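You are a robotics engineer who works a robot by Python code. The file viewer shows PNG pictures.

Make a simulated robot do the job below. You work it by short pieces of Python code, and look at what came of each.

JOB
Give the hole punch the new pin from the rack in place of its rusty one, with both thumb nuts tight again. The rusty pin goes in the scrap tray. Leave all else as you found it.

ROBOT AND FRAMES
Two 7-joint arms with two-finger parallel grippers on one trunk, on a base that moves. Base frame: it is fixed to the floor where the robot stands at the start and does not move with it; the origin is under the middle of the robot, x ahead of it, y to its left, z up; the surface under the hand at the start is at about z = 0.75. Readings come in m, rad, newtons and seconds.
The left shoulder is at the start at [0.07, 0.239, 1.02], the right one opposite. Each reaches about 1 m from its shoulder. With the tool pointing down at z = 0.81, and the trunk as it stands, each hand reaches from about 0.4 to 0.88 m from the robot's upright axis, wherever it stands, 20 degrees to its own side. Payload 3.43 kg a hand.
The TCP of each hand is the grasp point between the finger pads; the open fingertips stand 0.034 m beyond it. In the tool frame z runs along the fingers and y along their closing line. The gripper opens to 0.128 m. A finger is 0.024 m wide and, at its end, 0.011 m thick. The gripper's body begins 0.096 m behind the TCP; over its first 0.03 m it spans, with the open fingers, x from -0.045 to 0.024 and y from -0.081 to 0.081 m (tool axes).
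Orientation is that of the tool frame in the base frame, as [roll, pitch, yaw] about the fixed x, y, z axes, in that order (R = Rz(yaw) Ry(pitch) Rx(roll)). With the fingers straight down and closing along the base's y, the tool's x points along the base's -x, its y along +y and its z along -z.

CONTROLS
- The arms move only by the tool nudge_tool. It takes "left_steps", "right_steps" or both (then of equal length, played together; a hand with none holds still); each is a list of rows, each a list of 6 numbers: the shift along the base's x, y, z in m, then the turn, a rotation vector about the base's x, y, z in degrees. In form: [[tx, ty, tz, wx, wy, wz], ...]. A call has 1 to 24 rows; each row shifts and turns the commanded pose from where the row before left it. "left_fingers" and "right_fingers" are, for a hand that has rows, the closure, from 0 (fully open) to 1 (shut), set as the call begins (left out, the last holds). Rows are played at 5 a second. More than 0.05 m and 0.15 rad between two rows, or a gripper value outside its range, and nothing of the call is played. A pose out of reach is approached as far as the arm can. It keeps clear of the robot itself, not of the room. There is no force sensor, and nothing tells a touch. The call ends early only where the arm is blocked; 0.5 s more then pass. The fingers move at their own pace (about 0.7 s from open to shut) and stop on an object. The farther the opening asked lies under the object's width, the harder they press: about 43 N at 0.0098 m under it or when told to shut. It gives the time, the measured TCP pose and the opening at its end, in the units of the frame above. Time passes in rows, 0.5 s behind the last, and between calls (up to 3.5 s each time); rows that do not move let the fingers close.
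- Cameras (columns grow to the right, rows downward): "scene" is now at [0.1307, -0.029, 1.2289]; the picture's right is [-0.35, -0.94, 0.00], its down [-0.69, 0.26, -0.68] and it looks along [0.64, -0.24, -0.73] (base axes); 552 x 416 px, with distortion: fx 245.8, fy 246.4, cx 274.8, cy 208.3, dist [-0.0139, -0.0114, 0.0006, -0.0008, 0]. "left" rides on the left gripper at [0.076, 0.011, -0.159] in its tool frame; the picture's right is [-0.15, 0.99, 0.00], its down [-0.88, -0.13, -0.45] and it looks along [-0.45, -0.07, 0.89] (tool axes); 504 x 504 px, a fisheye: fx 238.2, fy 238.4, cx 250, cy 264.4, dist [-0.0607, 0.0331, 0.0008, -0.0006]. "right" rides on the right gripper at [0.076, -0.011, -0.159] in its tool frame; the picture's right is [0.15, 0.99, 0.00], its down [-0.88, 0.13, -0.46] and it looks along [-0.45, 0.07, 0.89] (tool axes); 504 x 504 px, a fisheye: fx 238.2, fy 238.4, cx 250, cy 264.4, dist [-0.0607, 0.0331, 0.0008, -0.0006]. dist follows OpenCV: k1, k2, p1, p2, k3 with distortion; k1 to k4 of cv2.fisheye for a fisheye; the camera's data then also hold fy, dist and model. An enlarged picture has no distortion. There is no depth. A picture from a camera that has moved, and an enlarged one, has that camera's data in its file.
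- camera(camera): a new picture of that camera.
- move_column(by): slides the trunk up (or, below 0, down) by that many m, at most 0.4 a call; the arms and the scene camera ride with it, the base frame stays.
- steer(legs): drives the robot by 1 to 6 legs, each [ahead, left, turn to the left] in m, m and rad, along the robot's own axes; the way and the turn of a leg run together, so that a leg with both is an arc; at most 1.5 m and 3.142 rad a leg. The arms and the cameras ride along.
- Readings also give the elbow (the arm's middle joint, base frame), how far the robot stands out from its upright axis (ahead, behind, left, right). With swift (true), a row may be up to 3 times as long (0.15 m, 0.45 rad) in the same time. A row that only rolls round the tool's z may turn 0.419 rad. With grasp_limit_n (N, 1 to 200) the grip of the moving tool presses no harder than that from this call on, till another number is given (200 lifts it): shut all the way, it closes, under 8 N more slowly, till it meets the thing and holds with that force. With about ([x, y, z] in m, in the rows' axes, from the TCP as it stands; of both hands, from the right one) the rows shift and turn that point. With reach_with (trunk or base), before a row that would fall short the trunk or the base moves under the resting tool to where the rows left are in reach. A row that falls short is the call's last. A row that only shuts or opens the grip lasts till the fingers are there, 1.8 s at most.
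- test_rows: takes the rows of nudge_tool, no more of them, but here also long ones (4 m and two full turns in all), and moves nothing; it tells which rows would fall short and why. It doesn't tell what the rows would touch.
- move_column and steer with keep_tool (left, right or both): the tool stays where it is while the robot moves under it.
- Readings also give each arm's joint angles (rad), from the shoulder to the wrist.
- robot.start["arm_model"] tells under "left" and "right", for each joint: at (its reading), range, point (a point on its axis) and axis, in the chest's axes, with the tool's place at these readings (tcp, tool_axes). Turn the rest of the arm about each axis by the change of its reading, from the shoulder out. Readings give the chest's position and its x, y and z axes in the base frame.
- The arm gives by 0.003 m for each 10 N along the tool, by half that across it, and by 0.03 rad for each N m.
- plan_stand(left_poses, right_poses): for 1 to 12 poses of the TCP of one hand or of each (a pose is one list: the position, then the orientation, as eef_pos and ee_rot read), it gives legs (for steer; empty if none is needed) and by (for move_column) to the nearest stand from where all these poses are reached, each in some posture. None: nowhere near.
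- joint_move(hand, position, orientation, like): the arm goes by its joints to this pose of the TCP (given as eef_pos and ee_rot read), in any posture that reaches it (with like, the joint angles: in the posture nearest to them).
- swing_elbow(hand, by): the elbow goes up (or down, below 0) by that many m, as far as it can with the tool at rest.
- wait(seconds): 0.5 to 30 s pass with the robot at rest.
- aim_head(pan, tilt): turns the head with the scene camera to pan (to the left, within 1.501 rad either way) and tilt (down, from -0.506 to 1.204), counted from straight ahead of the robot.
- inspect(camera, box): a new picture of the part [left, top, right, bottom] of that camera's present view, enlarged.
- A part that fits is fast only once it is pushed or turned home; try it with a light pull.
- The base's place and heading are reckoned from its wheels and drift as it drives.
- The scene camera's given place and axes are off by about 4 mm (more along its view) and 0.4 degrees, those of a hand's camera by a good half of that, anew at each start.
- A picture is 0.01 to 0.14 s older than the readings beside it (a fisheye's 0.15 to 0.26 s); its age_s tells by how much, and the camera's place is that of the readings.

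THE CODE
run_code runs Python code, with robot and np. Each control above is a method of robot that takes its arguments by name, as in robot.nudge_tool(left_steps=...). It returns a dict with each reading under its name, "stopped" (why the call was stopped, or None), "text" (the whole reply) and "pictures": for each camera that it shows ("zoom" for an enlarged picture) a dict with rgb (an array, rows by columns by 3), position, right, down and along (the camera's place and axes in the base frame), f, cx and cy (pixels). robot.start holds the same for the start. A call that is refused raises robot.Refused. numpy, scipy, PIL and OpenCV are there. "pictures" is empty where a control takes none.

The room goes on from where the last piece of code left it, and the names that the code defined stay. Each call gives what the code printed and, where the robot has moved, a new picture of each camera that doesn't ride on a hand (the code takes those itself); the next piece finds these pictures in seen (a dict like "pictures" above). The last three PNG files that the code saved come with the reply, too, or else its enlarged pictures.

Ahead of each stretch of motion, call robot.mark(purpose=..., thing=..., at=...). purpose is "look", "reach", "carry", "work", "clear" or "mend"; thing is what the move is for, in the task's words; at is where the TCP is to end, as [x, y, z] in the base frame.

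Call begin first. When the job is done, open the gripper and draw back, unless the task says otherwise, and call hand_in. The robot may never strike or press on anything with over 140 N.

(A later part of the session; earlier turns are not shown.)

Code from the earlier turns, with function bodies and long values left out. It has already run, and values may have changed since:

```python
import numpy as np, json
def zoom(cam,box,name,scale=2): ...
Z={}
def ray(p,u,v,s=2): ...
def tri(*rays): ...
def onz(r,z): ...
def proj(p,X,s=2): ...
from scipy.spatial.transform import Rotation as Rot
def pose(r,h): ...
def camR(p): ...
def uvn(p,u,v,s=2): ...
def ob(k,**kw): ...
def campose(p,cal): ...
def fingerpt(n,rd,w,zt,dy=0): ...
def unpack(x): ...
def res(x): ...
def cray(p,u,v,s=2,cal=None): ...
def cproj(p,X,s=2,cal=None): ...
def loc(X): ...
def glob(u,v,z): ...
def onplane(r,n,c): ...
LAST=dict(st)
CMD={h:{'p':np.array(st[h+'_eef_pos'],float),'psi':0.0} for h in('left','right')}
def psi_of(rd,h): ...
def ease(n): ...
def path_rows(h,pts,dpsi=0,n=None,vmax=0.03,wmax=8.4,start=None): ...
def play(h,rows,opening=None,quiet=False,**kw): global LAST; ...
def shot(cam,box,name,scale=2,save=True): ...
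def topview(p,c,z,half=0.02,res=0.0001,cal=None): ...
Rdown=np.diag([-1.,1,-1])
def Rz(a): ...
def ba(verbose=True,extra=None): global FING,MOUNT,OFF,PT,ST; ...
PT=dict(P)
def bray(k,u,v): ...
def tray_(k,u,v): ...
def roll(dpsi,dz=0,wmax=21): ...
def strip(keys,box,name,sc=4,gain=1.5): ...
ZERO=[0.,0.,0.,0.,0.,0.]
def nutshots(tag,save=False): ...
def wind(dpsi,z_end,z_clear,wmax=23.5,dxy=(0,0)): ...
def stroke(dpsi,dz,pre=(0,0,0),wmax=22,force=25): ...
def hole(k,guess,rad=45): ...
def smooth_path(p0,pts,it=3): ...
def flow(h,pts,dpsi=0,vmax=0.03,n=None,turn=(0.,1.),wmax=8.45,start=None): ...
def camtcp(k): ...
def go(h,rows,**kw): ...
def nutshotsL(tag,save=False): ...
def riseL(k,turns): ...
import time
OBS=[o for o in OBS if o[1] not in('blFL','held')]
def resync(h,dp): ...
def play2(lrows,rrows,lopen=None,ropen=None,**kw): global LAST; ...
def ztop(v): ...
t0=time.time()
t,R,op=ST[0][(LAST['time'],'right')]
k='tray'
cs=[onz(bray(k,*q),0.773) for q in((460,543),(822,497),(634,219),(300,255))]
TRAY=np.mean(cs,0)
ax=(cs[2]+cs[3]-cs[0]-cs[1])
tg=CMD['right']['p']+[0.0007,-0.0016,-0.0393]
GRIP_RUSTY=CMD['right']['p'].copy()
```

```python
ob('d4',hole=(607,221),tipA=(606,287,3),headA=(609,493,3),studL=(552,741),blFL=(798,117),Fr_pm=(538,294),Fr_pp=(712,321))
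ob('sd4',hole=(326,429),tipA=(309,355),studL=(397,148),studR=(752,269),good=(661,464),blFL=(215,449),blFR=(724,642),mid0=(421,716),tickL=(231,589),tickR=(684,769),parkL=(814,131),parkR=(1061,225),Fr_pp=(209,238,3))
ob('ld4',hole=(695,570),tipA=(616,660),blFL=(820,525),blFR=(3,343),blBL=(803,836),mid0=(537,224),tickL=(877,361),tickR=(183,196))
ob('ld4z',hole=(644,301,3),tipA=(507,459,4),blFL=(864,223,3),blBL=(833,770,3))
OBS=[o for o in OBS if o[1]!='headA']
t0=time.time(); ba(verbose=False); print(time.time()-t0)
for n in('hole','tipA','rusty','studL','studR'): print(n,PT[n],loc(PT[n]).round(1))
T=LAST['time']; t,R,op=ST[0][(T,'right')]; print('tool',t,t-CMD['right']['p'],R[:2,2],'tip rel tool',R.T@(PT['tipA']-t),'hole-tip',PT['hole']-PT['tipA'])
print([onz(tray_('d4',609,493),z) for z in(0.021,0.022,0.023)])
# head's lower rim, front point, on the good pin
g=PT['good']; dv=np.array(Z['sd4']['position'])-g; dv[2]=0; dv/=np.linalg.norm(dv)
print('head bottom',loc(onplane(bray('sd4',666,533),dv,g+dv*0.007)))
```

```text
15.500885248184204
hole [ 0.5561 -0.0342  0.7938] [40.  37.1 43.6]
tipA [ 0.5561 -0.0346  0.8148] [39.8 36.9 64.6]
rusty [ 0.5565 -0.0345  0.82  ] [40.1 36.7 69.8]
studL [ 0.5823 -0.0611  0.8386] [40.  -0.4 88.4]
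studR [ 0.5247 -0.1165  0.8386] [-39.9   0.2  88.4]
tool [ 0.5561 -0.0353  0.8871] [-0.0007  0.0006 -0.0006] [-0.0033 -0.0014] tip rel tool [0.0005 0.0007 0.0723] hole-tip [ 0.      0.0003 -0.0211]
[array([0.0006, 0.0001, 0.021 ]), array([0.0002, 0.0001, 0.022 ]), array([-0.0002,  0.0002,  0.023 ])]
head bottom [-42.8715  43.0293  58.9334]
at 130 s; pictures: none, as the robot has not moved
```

```python
robot.mark(purpose='mend',thing='spring of the rusty pin',at=GRIP_RUSTY.tolist())
r=go('right',[[0,0.0001,-0.005,0,0,0],[0,0.0001,-0.008,0,0,0],[0,0,-0.006,0,0,0],[0,0,-0.004,0,0,0],[0,0,-0.003,0,0,0]])
shot('right',[200,205,290,295],'d5',save=False); shot('scene',[190,175,282,244],'sd5',save=False); shot('left',[80,255,150,325],'ld5',save=False); print(camtcp('d5'))
strip(['ld5'],(450,450,850,850),'c1',sc=4,gain=1.8); strip(['sd5'],(180,180,480,500),'c2',sc=5,gain=1.8); strip(['d4','d5'],(480,160,760,600),'c3',sc=3,gain=1.8)
```

```text
t=131.5 right pos [ 0.5564 -0.0356  0.8609] err mm [-0.5  0.1 -0.8] psi -45.7 err -0.12 tilt [-0.0033 -0.0018] open 0.0128 q [1.721, 0.37, -1.545, 1.805, -1.417, 1.62, -0.904] stopped None
[ 0.5563 -0.0367  0.8613]
at 132 s; pictures: scene, c1.png, c2.png, c3.png
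```

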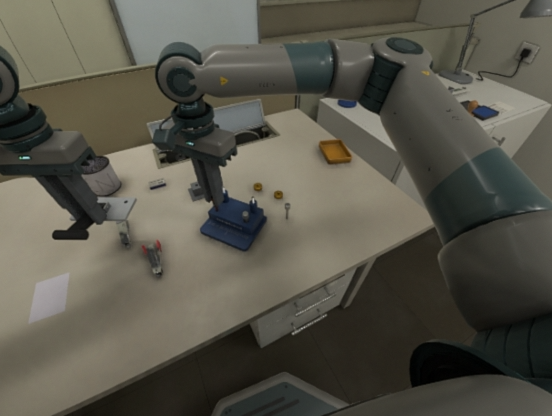

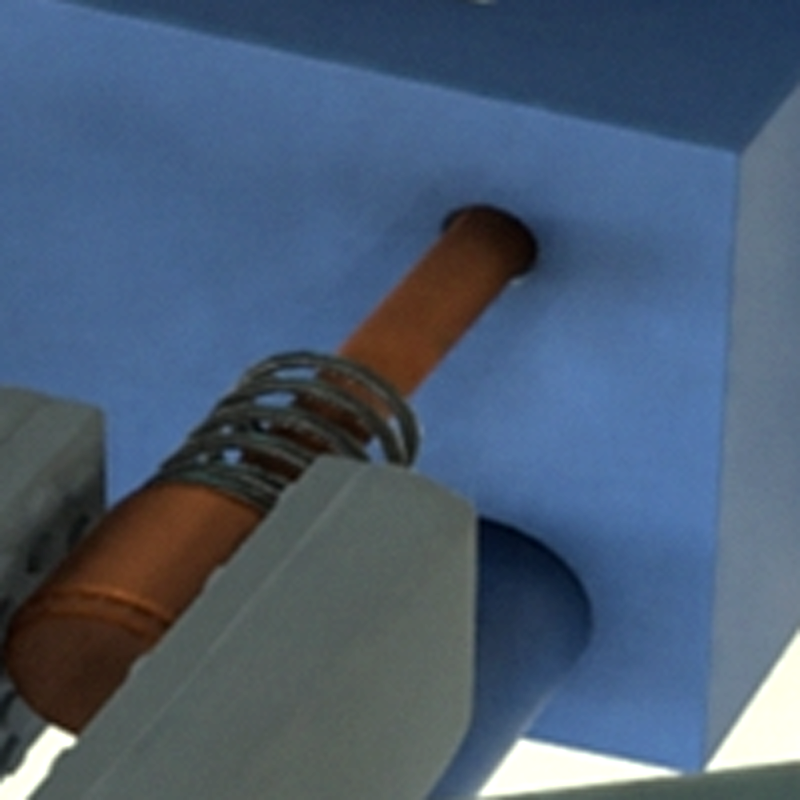

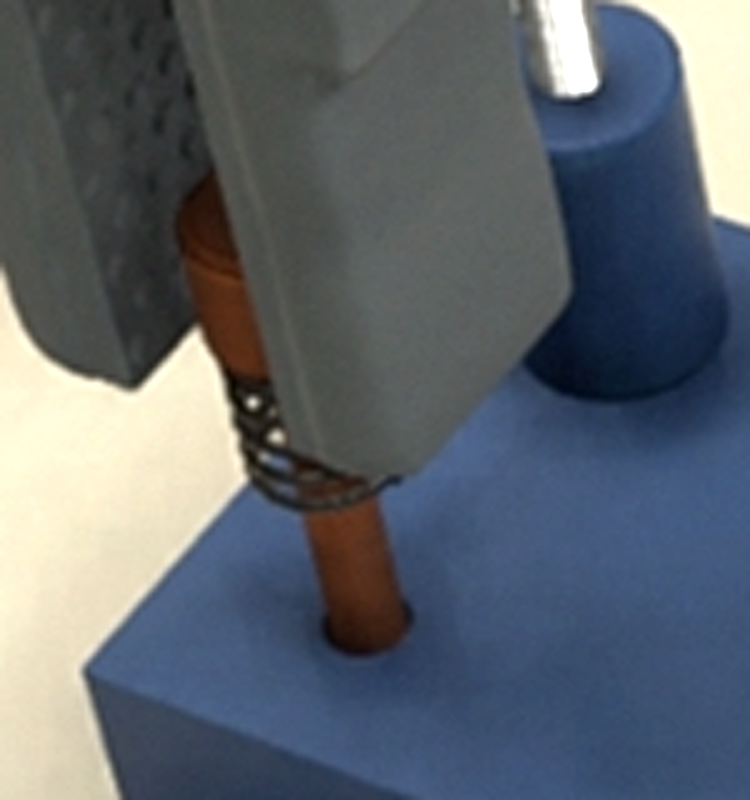

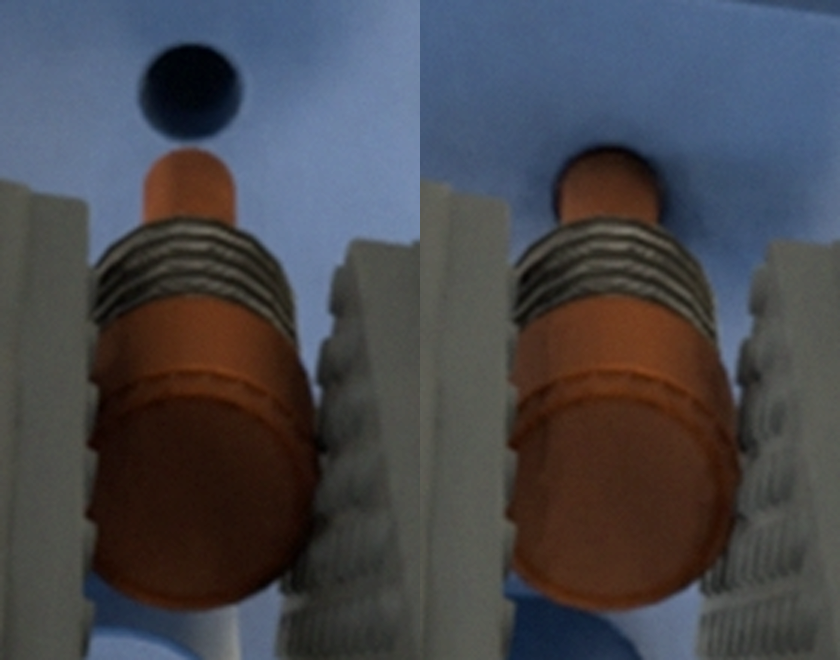

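```python
r=go('right',[[0,0,-0.005,0,0,0],[0,0,-0.007,0,0,0],[0,0,-0.0045,0,0,0],[0,0,-0.0022,0,0,0]])
r=go('right',[ZERO,[0,0,0.003,0,0,0],[0,0,0.0027,0,0,0]],opening=0.020)
shot('left',[80,255,150,325],'ld6',save=False)
r=play('right',[ZERO],opening=0.0,grasp_limit_n=20)
c=CMD['right']['p'].copy()
robot.mark(purpose='work',thing='rusty pin',at=(c+[0,0,0.045]).tolist())
r=go('right',flow('right',[c+[0,0,0.016]],n=4))
shot('right',[200,205,290,295],'d7',save=False); shot('scene',[190,175,282,244],'sd7',save=False); shot('left',[80,255,150,325],'ld7',save=False); print(camtcp('d7'))
strip(['ld6','ld7'],(450,450,850,850),'c1',sc=3,gain=1.8); strip(['sd7'],(180,180,480,500),'c2',sc=5,gain=1.8); strip(['d5','d7'],(480,160,760,600),'c3',sc=3,gain=1.8)
```

```text
t=132.7 right pos [ 0.5567 -0.0356  0.8431] err mm [-0.2  0.1  0.1] psi -45.7 err -0.12 tilt [-0.0033 -0.0018] open 0.0128 q [1.695, 0.372, -1.559, 1.815, -1.447, 1.6, -0.897] stopped None
t=134.0 right pos [ 0.5577 -0.0358  0.8478] err mm [ 0.8 -0.1 -0.9] psi -45.7 err -0.18 tilt [-0.0047 -0.0046] open 0.0196 q [1.702, 0.372, -1.553, 1.812, -1.438, 1.609, -0.899] stopped None
t=134.8 right pos [ 0.5578 -0.0363  0.8481] err mm [ 0.9 -0.6 -0.6] psi -45.7 err -0.06 tilt [-0.0068  0.0018] open 0.0127 q [1.7, 0.375, -1.552, 1.813, -1.438, 1.606, -0.901] stopped None
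t=135.9 right pos [ 0.5567 -0.0355  0.8643] err mm [-0.2  0.2 -0.4] psi -45.7 err -0.12 tilt [-0.0039  0.0018] open 0.0127 q [1.721, 0.374, -1.536, 1.806, -1.415, 1.621, -0.902] stopped None
[ 0.5559 -0.0365  0.8643]
at 136 s; pictures: scene, c1.png, c2.png, c3.png
```

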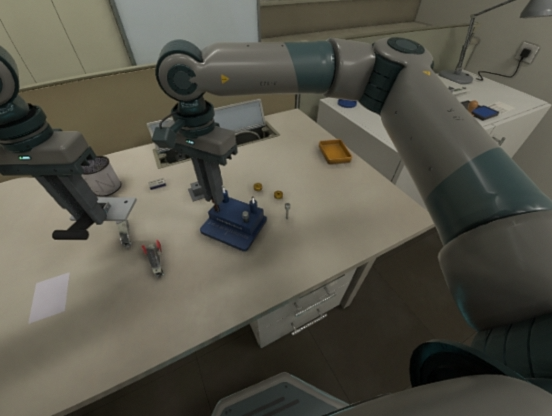

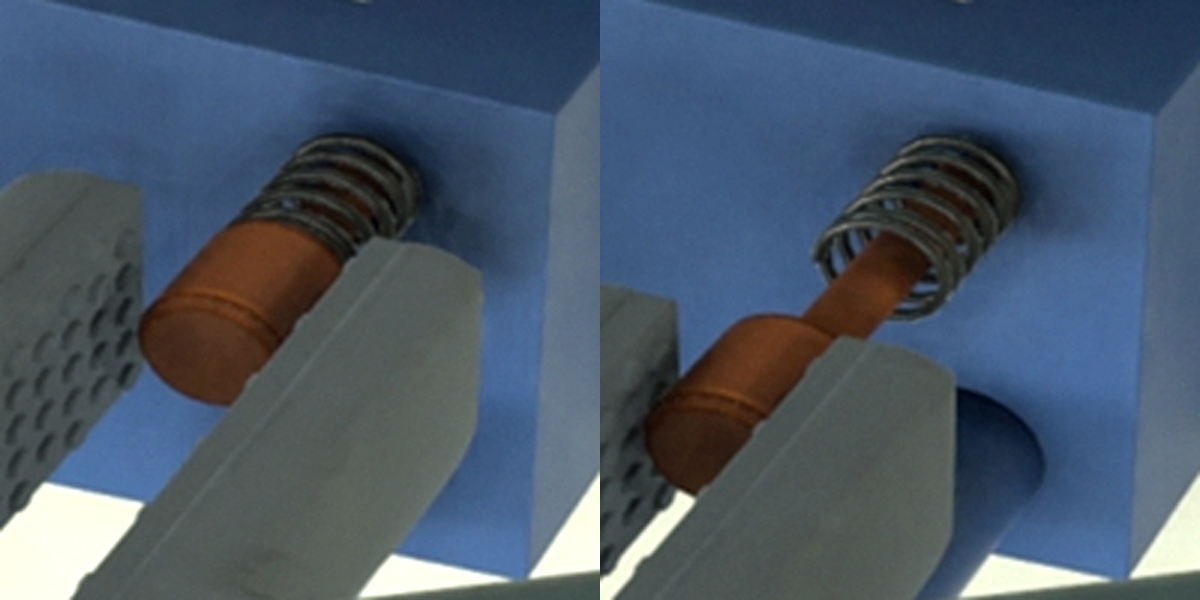

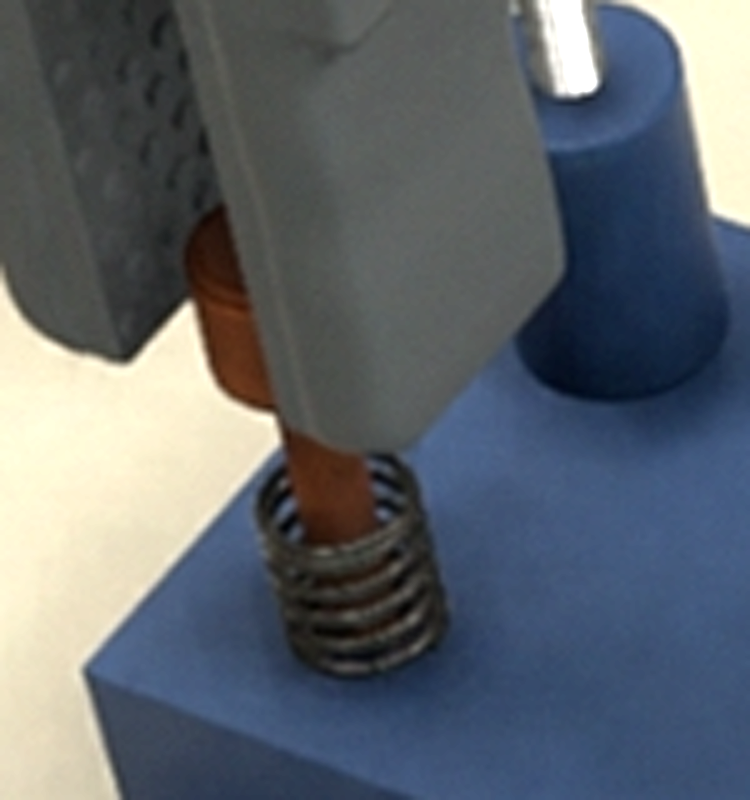

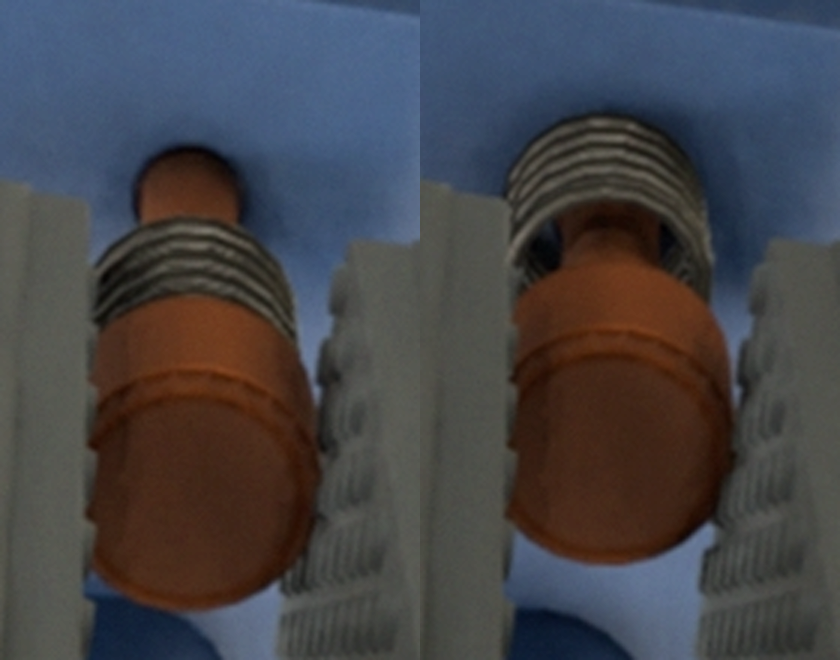

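```python
DT=np.array([np.cos(np.radians(-10.4)),np.sin(np.radians(-10.4)),0]); TILT=52
R_from=Rz(CMD['right']['psi'])@Rdown
R_to=Rot.from_rotvec(np.cross([0,0,-1],DT)*np.radians(TILT)).as_matrix()@Rz(-10.4)@Rdown
RV=np.degrees(Rot.from_matrix(R_to@R_from.T).as_rotvec()); print(R_to[:,2],RV,np.linalg.norm(RV))
tip=TRAY+DT*0.027; tip[2]=0.7595
DROP=tip-R_to[:,2]*0.079; print(DROP)
def with_rot(rows,rv):
    """rows made by flow with dpsi=1 carry the share of the turn in their last column"""
    return [q[:3]+[float(x*q[5]) for x in rv] for q in rows]
c=CMD['right']['p'].copy()
rows_out=with_rot(flow('right',[c+[0,0,0.05],c+[0,0,0.085],[0.60,-0.20,0.955],[DROP[0]-0.005,DROP[1]+0.01,0.885],DROP],dpsi=1,n=22,turn=(0.36,0.86)),RV)
A=np.array(rows_out); print(np.round(c+np.cumsum(A[:,:3],0),3)); print(np.linalg.norm(A[:,:3],axis=1).max(),np.linalg.norm(A[:,3:],axis=1).max())
print(robot.test_rows(right_steps=rows_out)['text'])
sc=seen['scene']; sc['cam']='scene'
for q in((318,98),(405,155),(546,112)): print([onz(cray(sc,*q,s=1),z).round(3) for z in(0.80,0.85)])
```

```text
[ 0.7751 -0.1423 -0.6157] [-24.8178 -46.585   32.8061] 62.14761365218568
[ 0.6771 -0.4449  0.8081]
[[ 0.557 -0.036  0.868]
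 [ 0.557 -0.036  0.876]
 [ 0.557 -0.036  0.89 ]
 [ 0.557 -0.036  0.909]
 [ 0.557 -0.036  0.933]
 [ 0.563 -0.058  0.946]
 [ 0.571 -0.089  0.951]
 [ 0.58  -0.123  0.953]
 [ 0.59  -0.159  0.951]
 [ 0.6   -0.197  0.948]
 [ 0.611 -0.234  0.941]
 [ 0.622 -0.272  0.933]
 [ 0.633 -0.308  0.923]
 [ 0.644 -0.342  0.912]
 [ 0.653 -0.374  0.9  ]
 [ 0.662 -0.402  0.887]
 [ 0.669 -0.424  0.871]
 [ 0.674 -0.437  0.852]
 [ 0.675 -0.442  0.833]
 [ 0.676 -0.443  0.819]
 [ 0.677 -0.445  0.811]
 [ 0.677 -0.445  0.808]]
0.03994035434718883 6.1532290744738285
every row is in reach
[array([ 1.023, -0.543,  0.8  ]), array([ 0.919, -0.482,  0.85 ])]
[array([ 0.577, -0.601,  0.8  ]), array([ 0.526, -0.533,  0.85 ])]
[array([ 0.615, -1.283,  0.8  ]), array([ 0.559, -1.135,  0.85 ])]
at 136 s; pictures: scene
```

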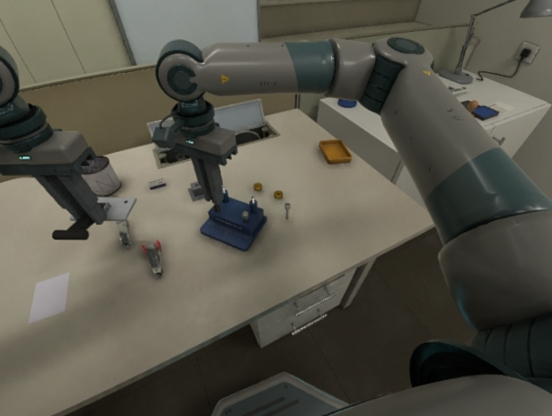

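```python
def play_rot(h,rows,**kw):
    ps=CMD[h]['psi']; r=go(h,rows,quiet=True,**kw); CMD[h]['psi']=ps
    t,R=pose(r,h); print(r['time'],t,np.round((t-CMD[h]['p'])*1000,1),'z axis',R[:,2],'open',r[h+'_opening'],r[h+'_joint angles'],r[h+'_elbow']); return r
robot.mark(purpose='carry',thing='rusty pin',at=DROP.tolist())
r=play_rot('right',rows_out)
shot('right',[190,170,310,290],'e1'); shot('scene',[290,115,382,184],'se1'); shot('scene',[190,175,282,244],'se1b')
```

```text
141.4 [ 0.6773 -0.4452  0.8083] [ 0.2 -0.3  0.2] z axis [ 0.7711 -0.1482 -0.6193] open 0.0127 [1.508, 1.234, -1.662, 2.058, -2.538, 1.063, -1.831] [0.2431, -0.6332, 1.0024]
at 141 s; pictures: scene, e1.png, se1.png, se1b.png
```

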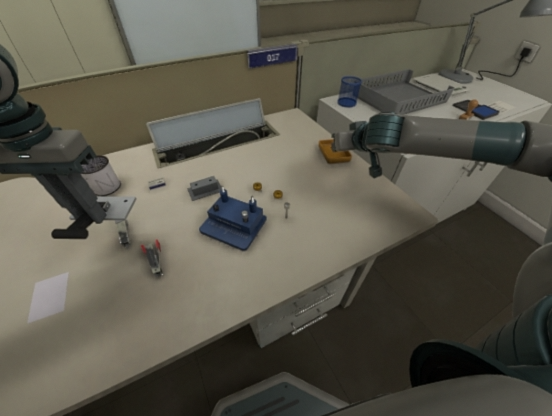

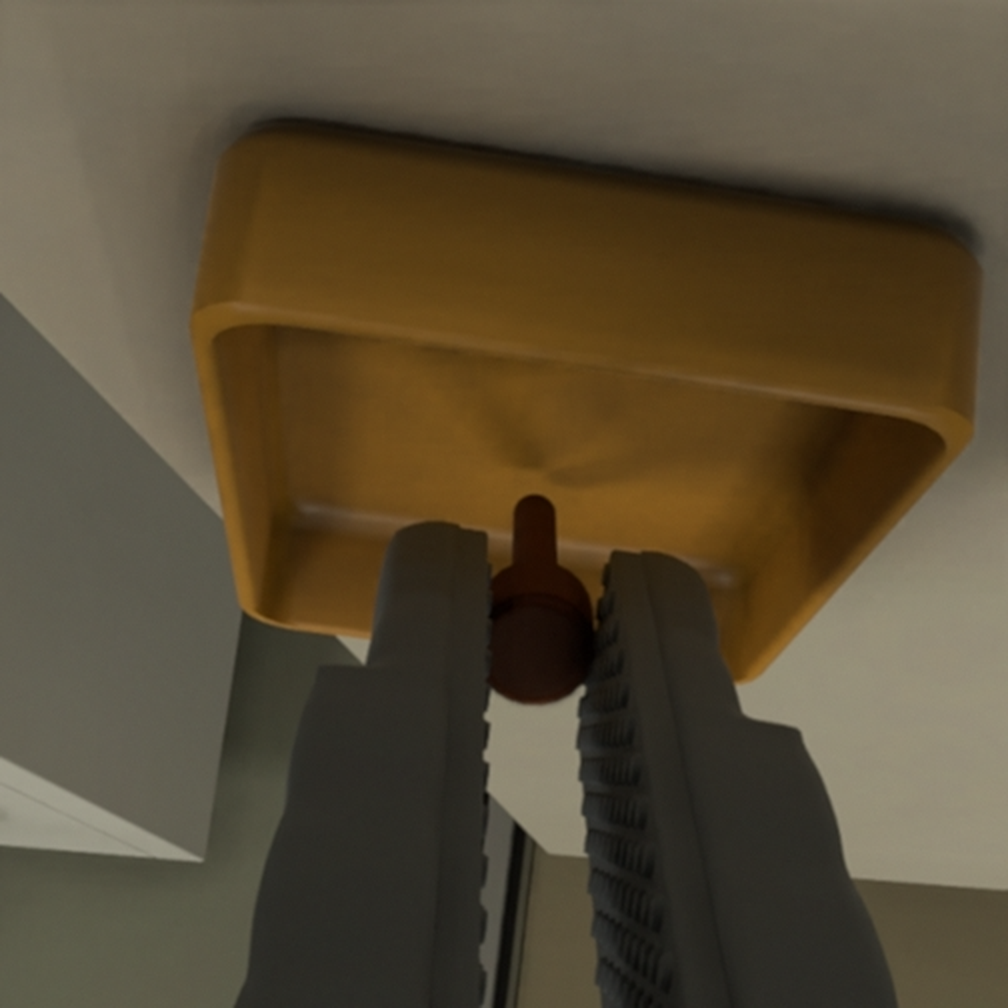

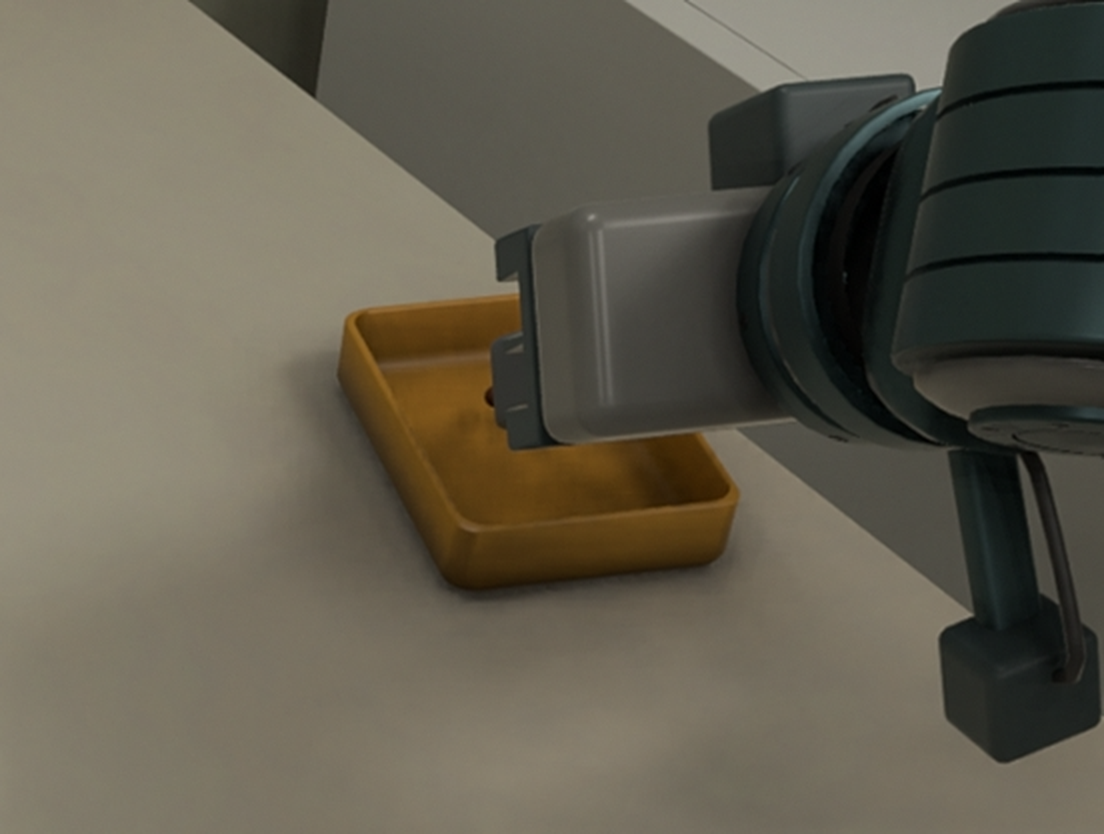

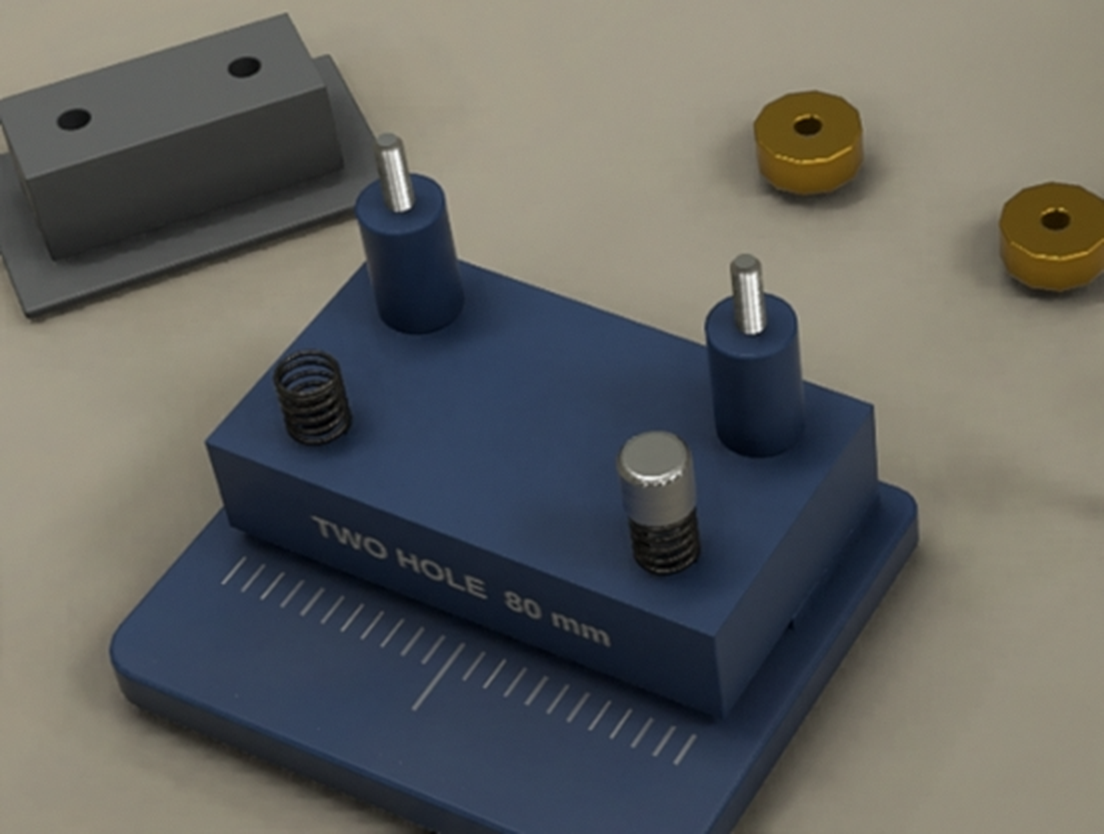

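```python
r=play_rot('right',[[0,0,-0.0025,0,0,0],[0,0,-0.0015,0,0,0]])
robot.mark(purpose='clear',thing='rusty pin',at=CMD['right']['p'].tolist())
r=play('right',[ZERO],opening=0.030,quiet=True)
shot('right',[190,170,310,290],'e2',save=False)
NP=PT['pinT'].copy(); c=CMD['right']['p'].copy()
tg=np.array([NP[0]+0.0005,NP[1]-0.0003,0.856])
rows=with_rot(flow('right',[c+[-0.012,0.004,0.05],[0.58,-0.32,0.895],[tg[0]+0.004,tg[1]-0.008,0.89],tg],dpsi=1,n=17,turn=(0.15,0.8)),-RV)
A=np.array(rows); print(np.round(c+np.cumsum(A[:,:3],0),3)[::2],np.linalg.norm(A[:,:3],axis=1).max(),np.linalg.norm(A[:,3:],axis=1).max())
robot.mark(purpose='reach',thing='new pin',at=[float(tg[0]),float(tg[1]),0.827])
r=play_rot('right',rows)
print(psi_of(r,'right'),CMD['right']['psi'])
shot('right',[200,190,290,280],'f1'); shot('scene',[235,170,327,239],'sf1'); shot('scene',[300,125,370,178],'tray2'); shot('left',[45,250,125,330],'lf1',save=False); print(camtcp('f1'))
```

```text
142.1 [ 0.6781 -0.4443  0.8044] [1.  0.6 0.3] z axis [ 0.7711 -0.1482 -0.6193] open 0.0127 [1.499, 1.234, -1.663, 2.056, -2.546, 1.058, -1.824] [0.239, -0.6302, 1.0001]
[[ 0.676 -0.445  0.807]
 [ 0.67  -0.442  0.83 ]
 [ 0.65  -0.418  0.858]
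 [ 0.617 -0.373  0.877]
 [ 0.582 -0.32   0.889]
 [ 0.549 -0.267  0.893]
 [ 0.523 -0.222  0.888]
 [ 0.51  -0.2    0.868]
 [ 0.509 -0.197  0.856]] 0.032788762736079134 6.1532290744738285
147.0 [ 0.5084 -0.197   0.8556] [-0.7  0.3 -0.4] z axis [-0.0005 -0.0032 -1.    ] open 0.0298 [1.695, 0.77, -1.504, 2.103, -1.421, 1.66, -0.995] [0.3976, -0.5165, 1.0598]
-46.04246749841353 -45.69221011054583
[ 0.5093 -0.1968  0.8562]
at 147 s; pictures: scene, f1.png, sf1.png, tray2.png
```

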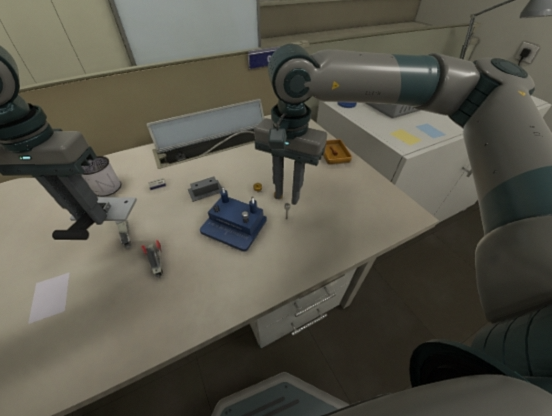

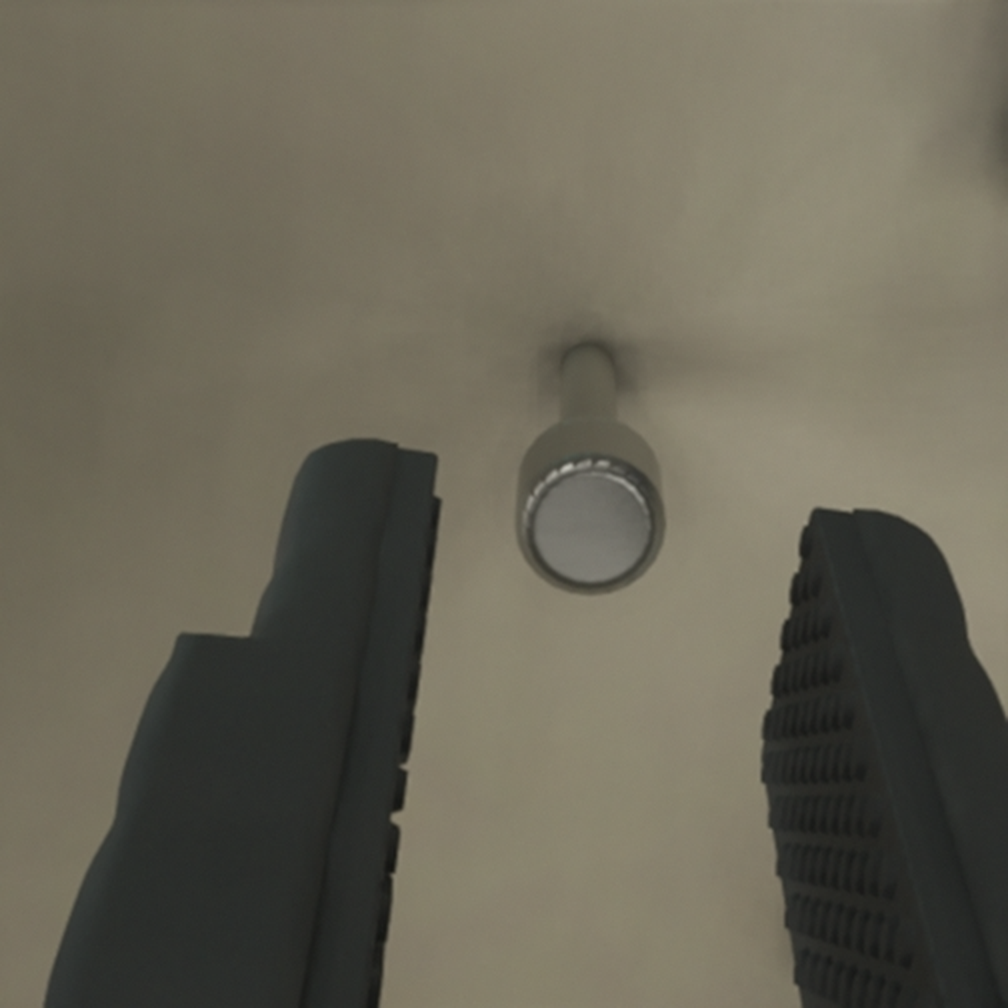

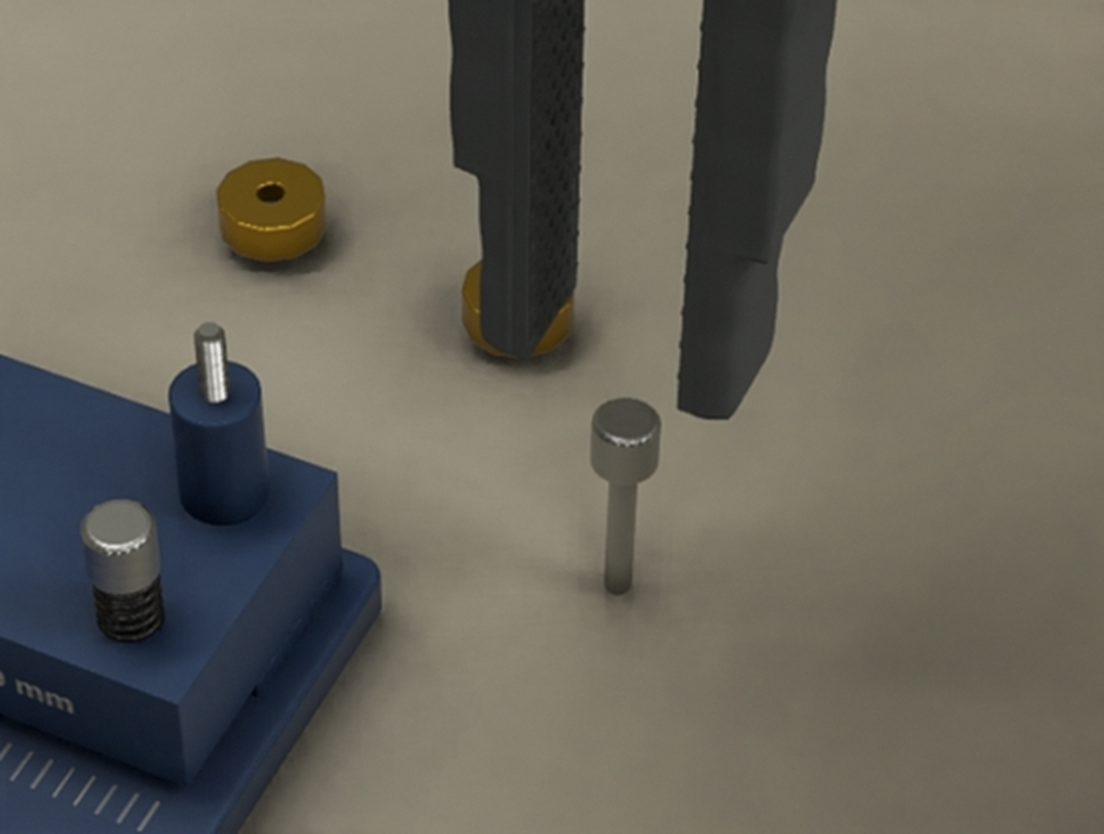

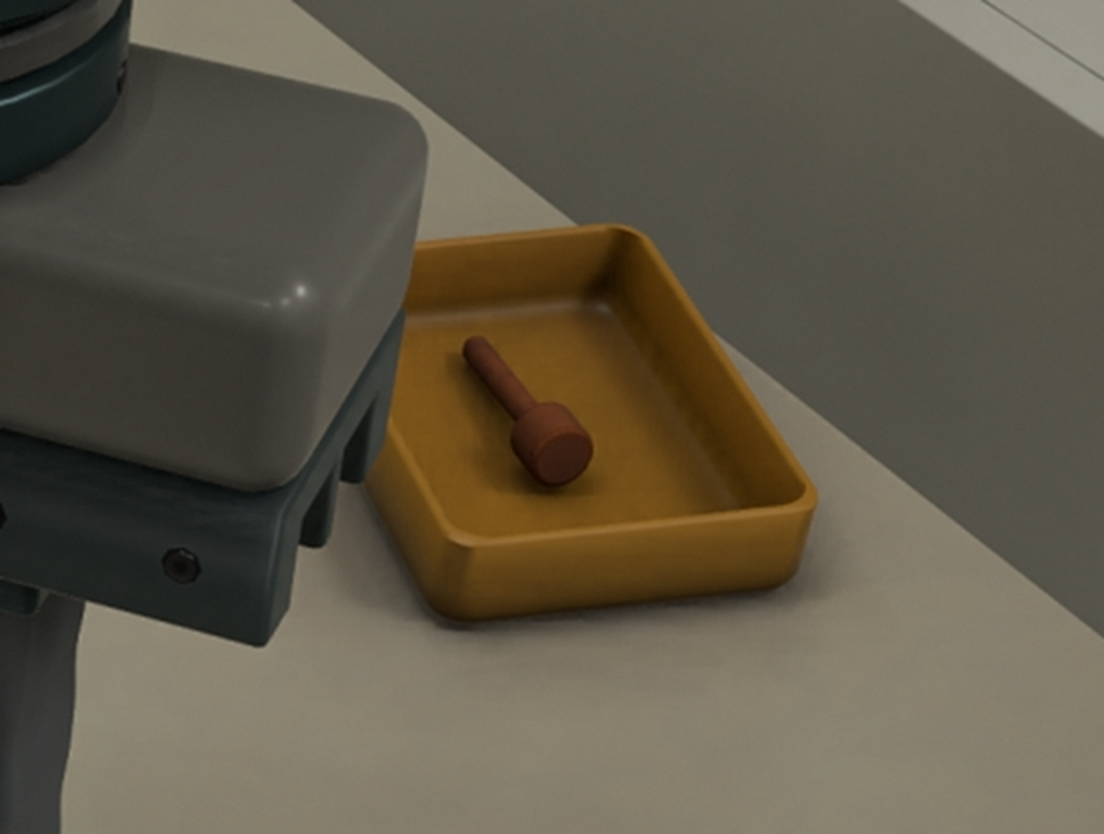

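```python
X=[onz(tray_('f1',592,526),z) for z in(0.054,0.055,0.056)]; print(X,onz(tray_('f1',588,367),0.1057))
t,R=pose(LAST,'right'); d=R@np.array([X[1][0],X[1][1],0]); print(d)
tg=CMD['right']['p']+[d[0],d[1],-0.0288]
robot.mark(purpose='reach',thing='new pin',at=tg.tolist())
r=go('right',flow('right',[tg+[0,0,0.012],tg],n=5),opening=0.022)
shot('right',[200,205,290,295],'f2'); shot('scene',[235,170,327,239],'sf2'); print(camtcp('f2'))
```

```text
[array([ 0.0002, -0.0009,  0.054 ]), array([-0.0002, -0.0009,  0.055 ]), array([-0.0005, -0.0008,  0.056 ])] [-0.0001 -0.0008  0.1057]
[-0.0005 -0.0007  0.    ]
t=148.4 right pos [ 0.5089 -0.1982  0.8271] err mm [ 0.3 -0.2 -0.1] psi -45.7 err -0.35 tilt [-0.0005 -0.0032] open 0.0221 q [1.662, 0.778, -1.543, 2.117, -1.471, 1.618, -0.995] stopped None
[ 0.5073 -0.1979  0.8277]
at 148 s; pictures: scene, f2.png, sf2.png
```

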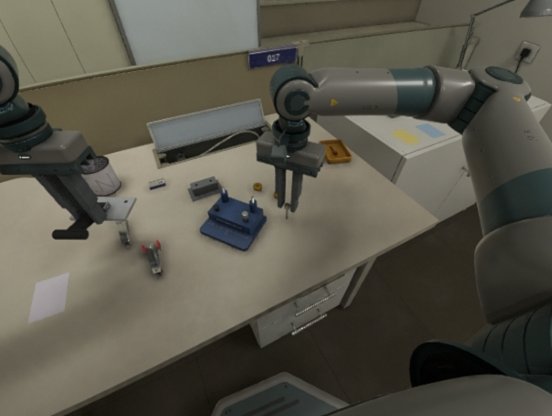

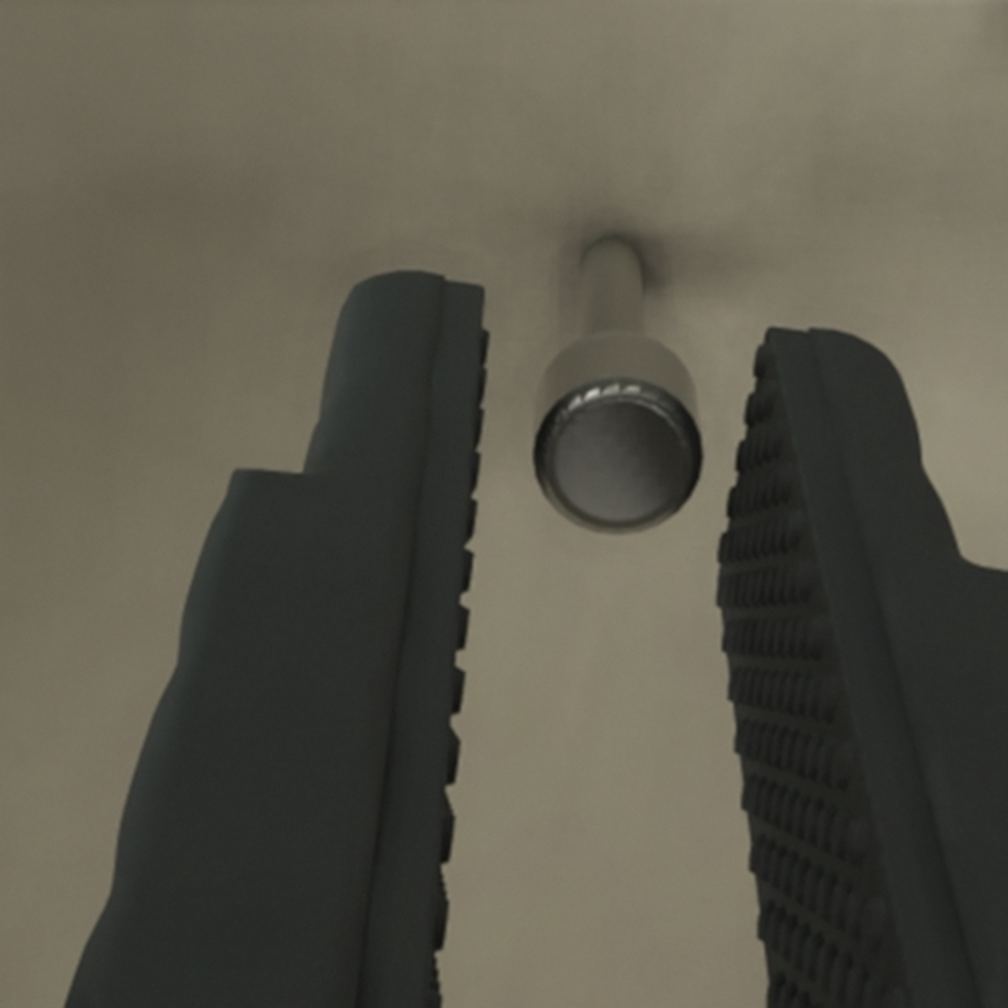

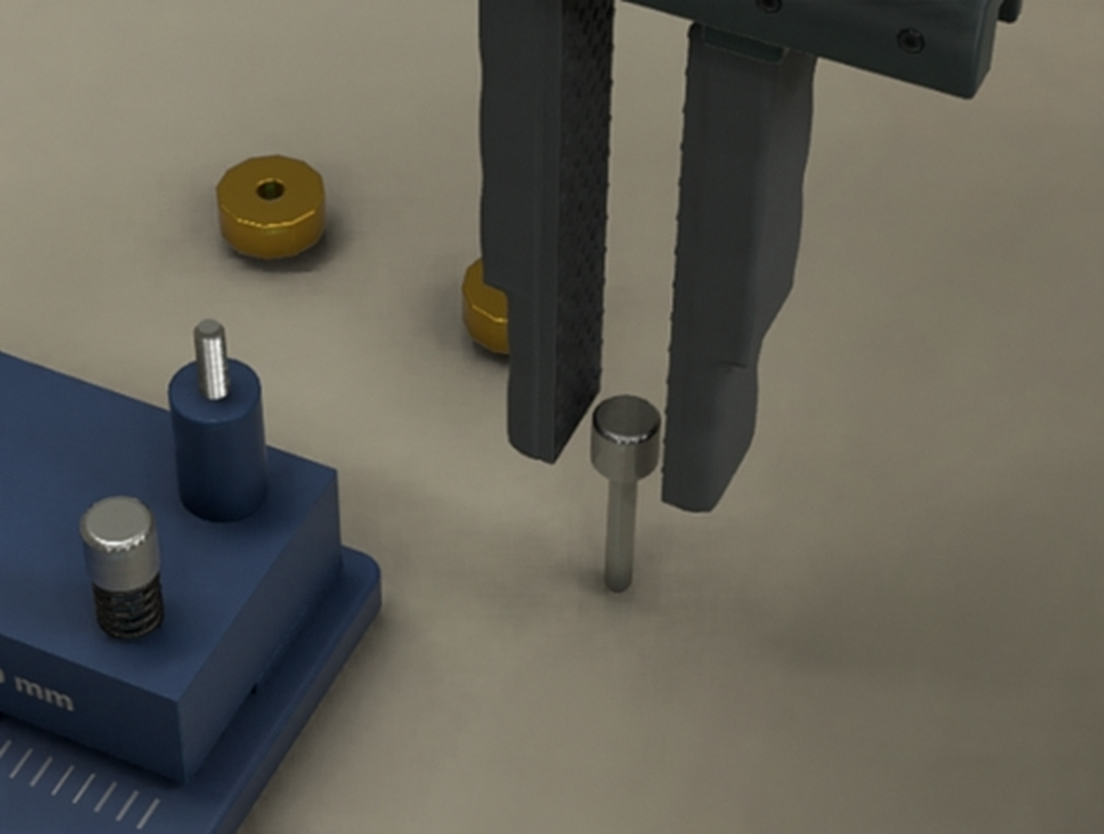

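```python
X=onz(tray_('f2',618,457),0.0263); print(X); t,R=pose(LAST,'right'); d=R@np.array([X[0]*0.5,X[1]*0.8,0])
r=play('right',[[float(d[0]),float(d[1]),0,0,0,0]],quiet=True)
r=play('right',[ZERO],opening=0.0,grasp_limit_n=20)
shot('right',[200,205,290,295],'f3',save=False); shot('scene',[235,170,327,239],'sf3',save=False)
strip(['f2','f3'],(480,160,760,600),'c3',sc=3,gain=1.5); strip(['sf2','sf3'],(500,330,760,630),'c2',sc=4,gain=1.5)
c=CMD['right']['p'].copy(); HOLE=PT['hole'].copy()
tg=np.array([HOLE[0]+0.0006,HOLE[1]-0.0008,0.8085+0.0775+0.008])
rows=flow('right',[c+[0,0,0.075],c+[0.003,0.01,0.115],[0.53,-0.10,0.945],[tg[0]-0.002,tg[1]-0.003,0.94],tg],n=17)
A=np.array(rows); W=c+np.cumsum(A[:,:3],0); print(np.array([loc(q-[0,0,0.0775]) for q in W]).round(0),np.linalg.norm(A[:,:3],axis=1).max())
```

```text
[0.0016 0.0007 0.0263]
t=149.9 right pos [ 0.5081 -0.1978  0.8273] err mm [-0.3 -0.8  0.1] psi -45.7 err -0.35 tilt [-0.0026 -0.0039] open 0.0126 q [1.662, 0.775, -1.543, 2.115, -1.47, 1.62, -0.995] stopped None
[[-108.  -46.    2.]
 [-108.  -46.   10.]
 [-108.  -46.   22.]
 [-108.  -46.   39.]
 [-107.  -46.   59.]
 [-105.  -45.   83.]
 [ -97.  -39.  106.]
 [ -75.  -25.  115.]
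 [ -52.  -10.  116.]
 [ -29.    4.  116.]
 [  -6.   16.  116.]
 [  16.   26.  113.]
 [  32.   33.  104.]
 [  38.   36.   89.]
 [  39.   36.   76.]
 [  40.   36.   69.]
 [  40.   36.   66.]] 0.027820895503622222
at 150 s; pictures: scene, c3.png, c2.png
```

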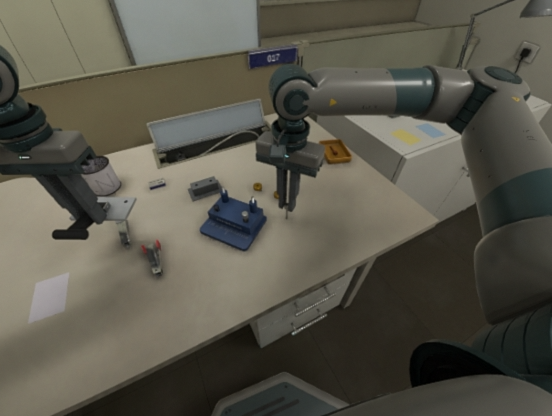

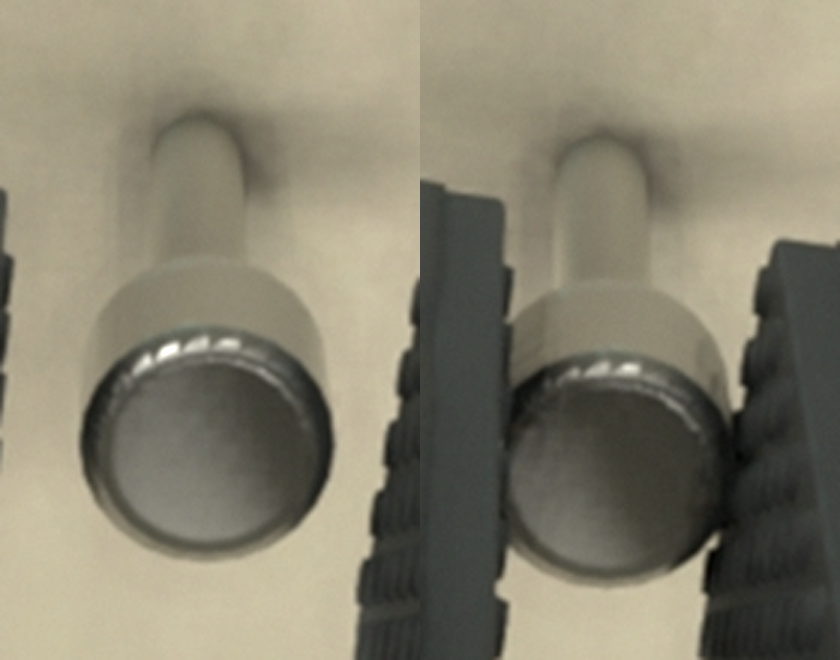

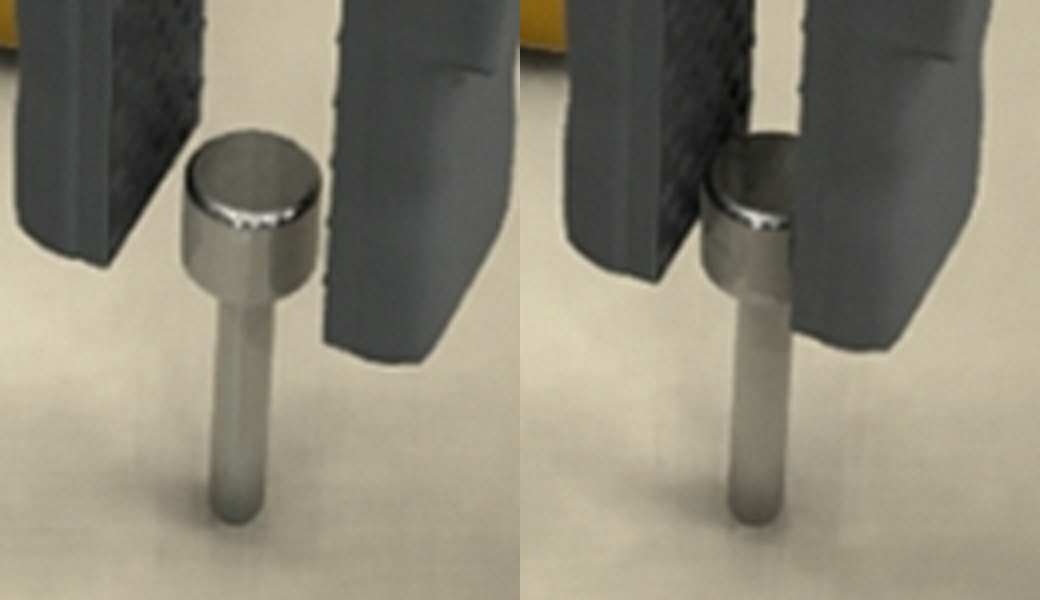

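```python
robot.mark(purpose='carry',thing='new pin',at=[float(tg[0]),float(tg[1]),0.847])
r=go('right',rows)
shot('right',[200,205,290,295],'g1'); shot('scene',[190,175,282,244],'sg1'); shot('left',[80,255,150,325],'lg1'); print(camtcp('g1'))
```

```text
t=153.9 right pos [ 0.5563 -0.0349  0.8932] err mm [-0.4  0.1 -0.8] psi -45.7 err -0.29 tilt [-0.0047 -0.0046] open 0.0126 q [1.777, 0.363, -1.525, 1.777, -1.36, 1.651, -0.913] stopped None
[ 0.5576 -0.0356  0.8917]
at 154 s; pictures: scene, g1.png, sg1.png, lg1.png
```

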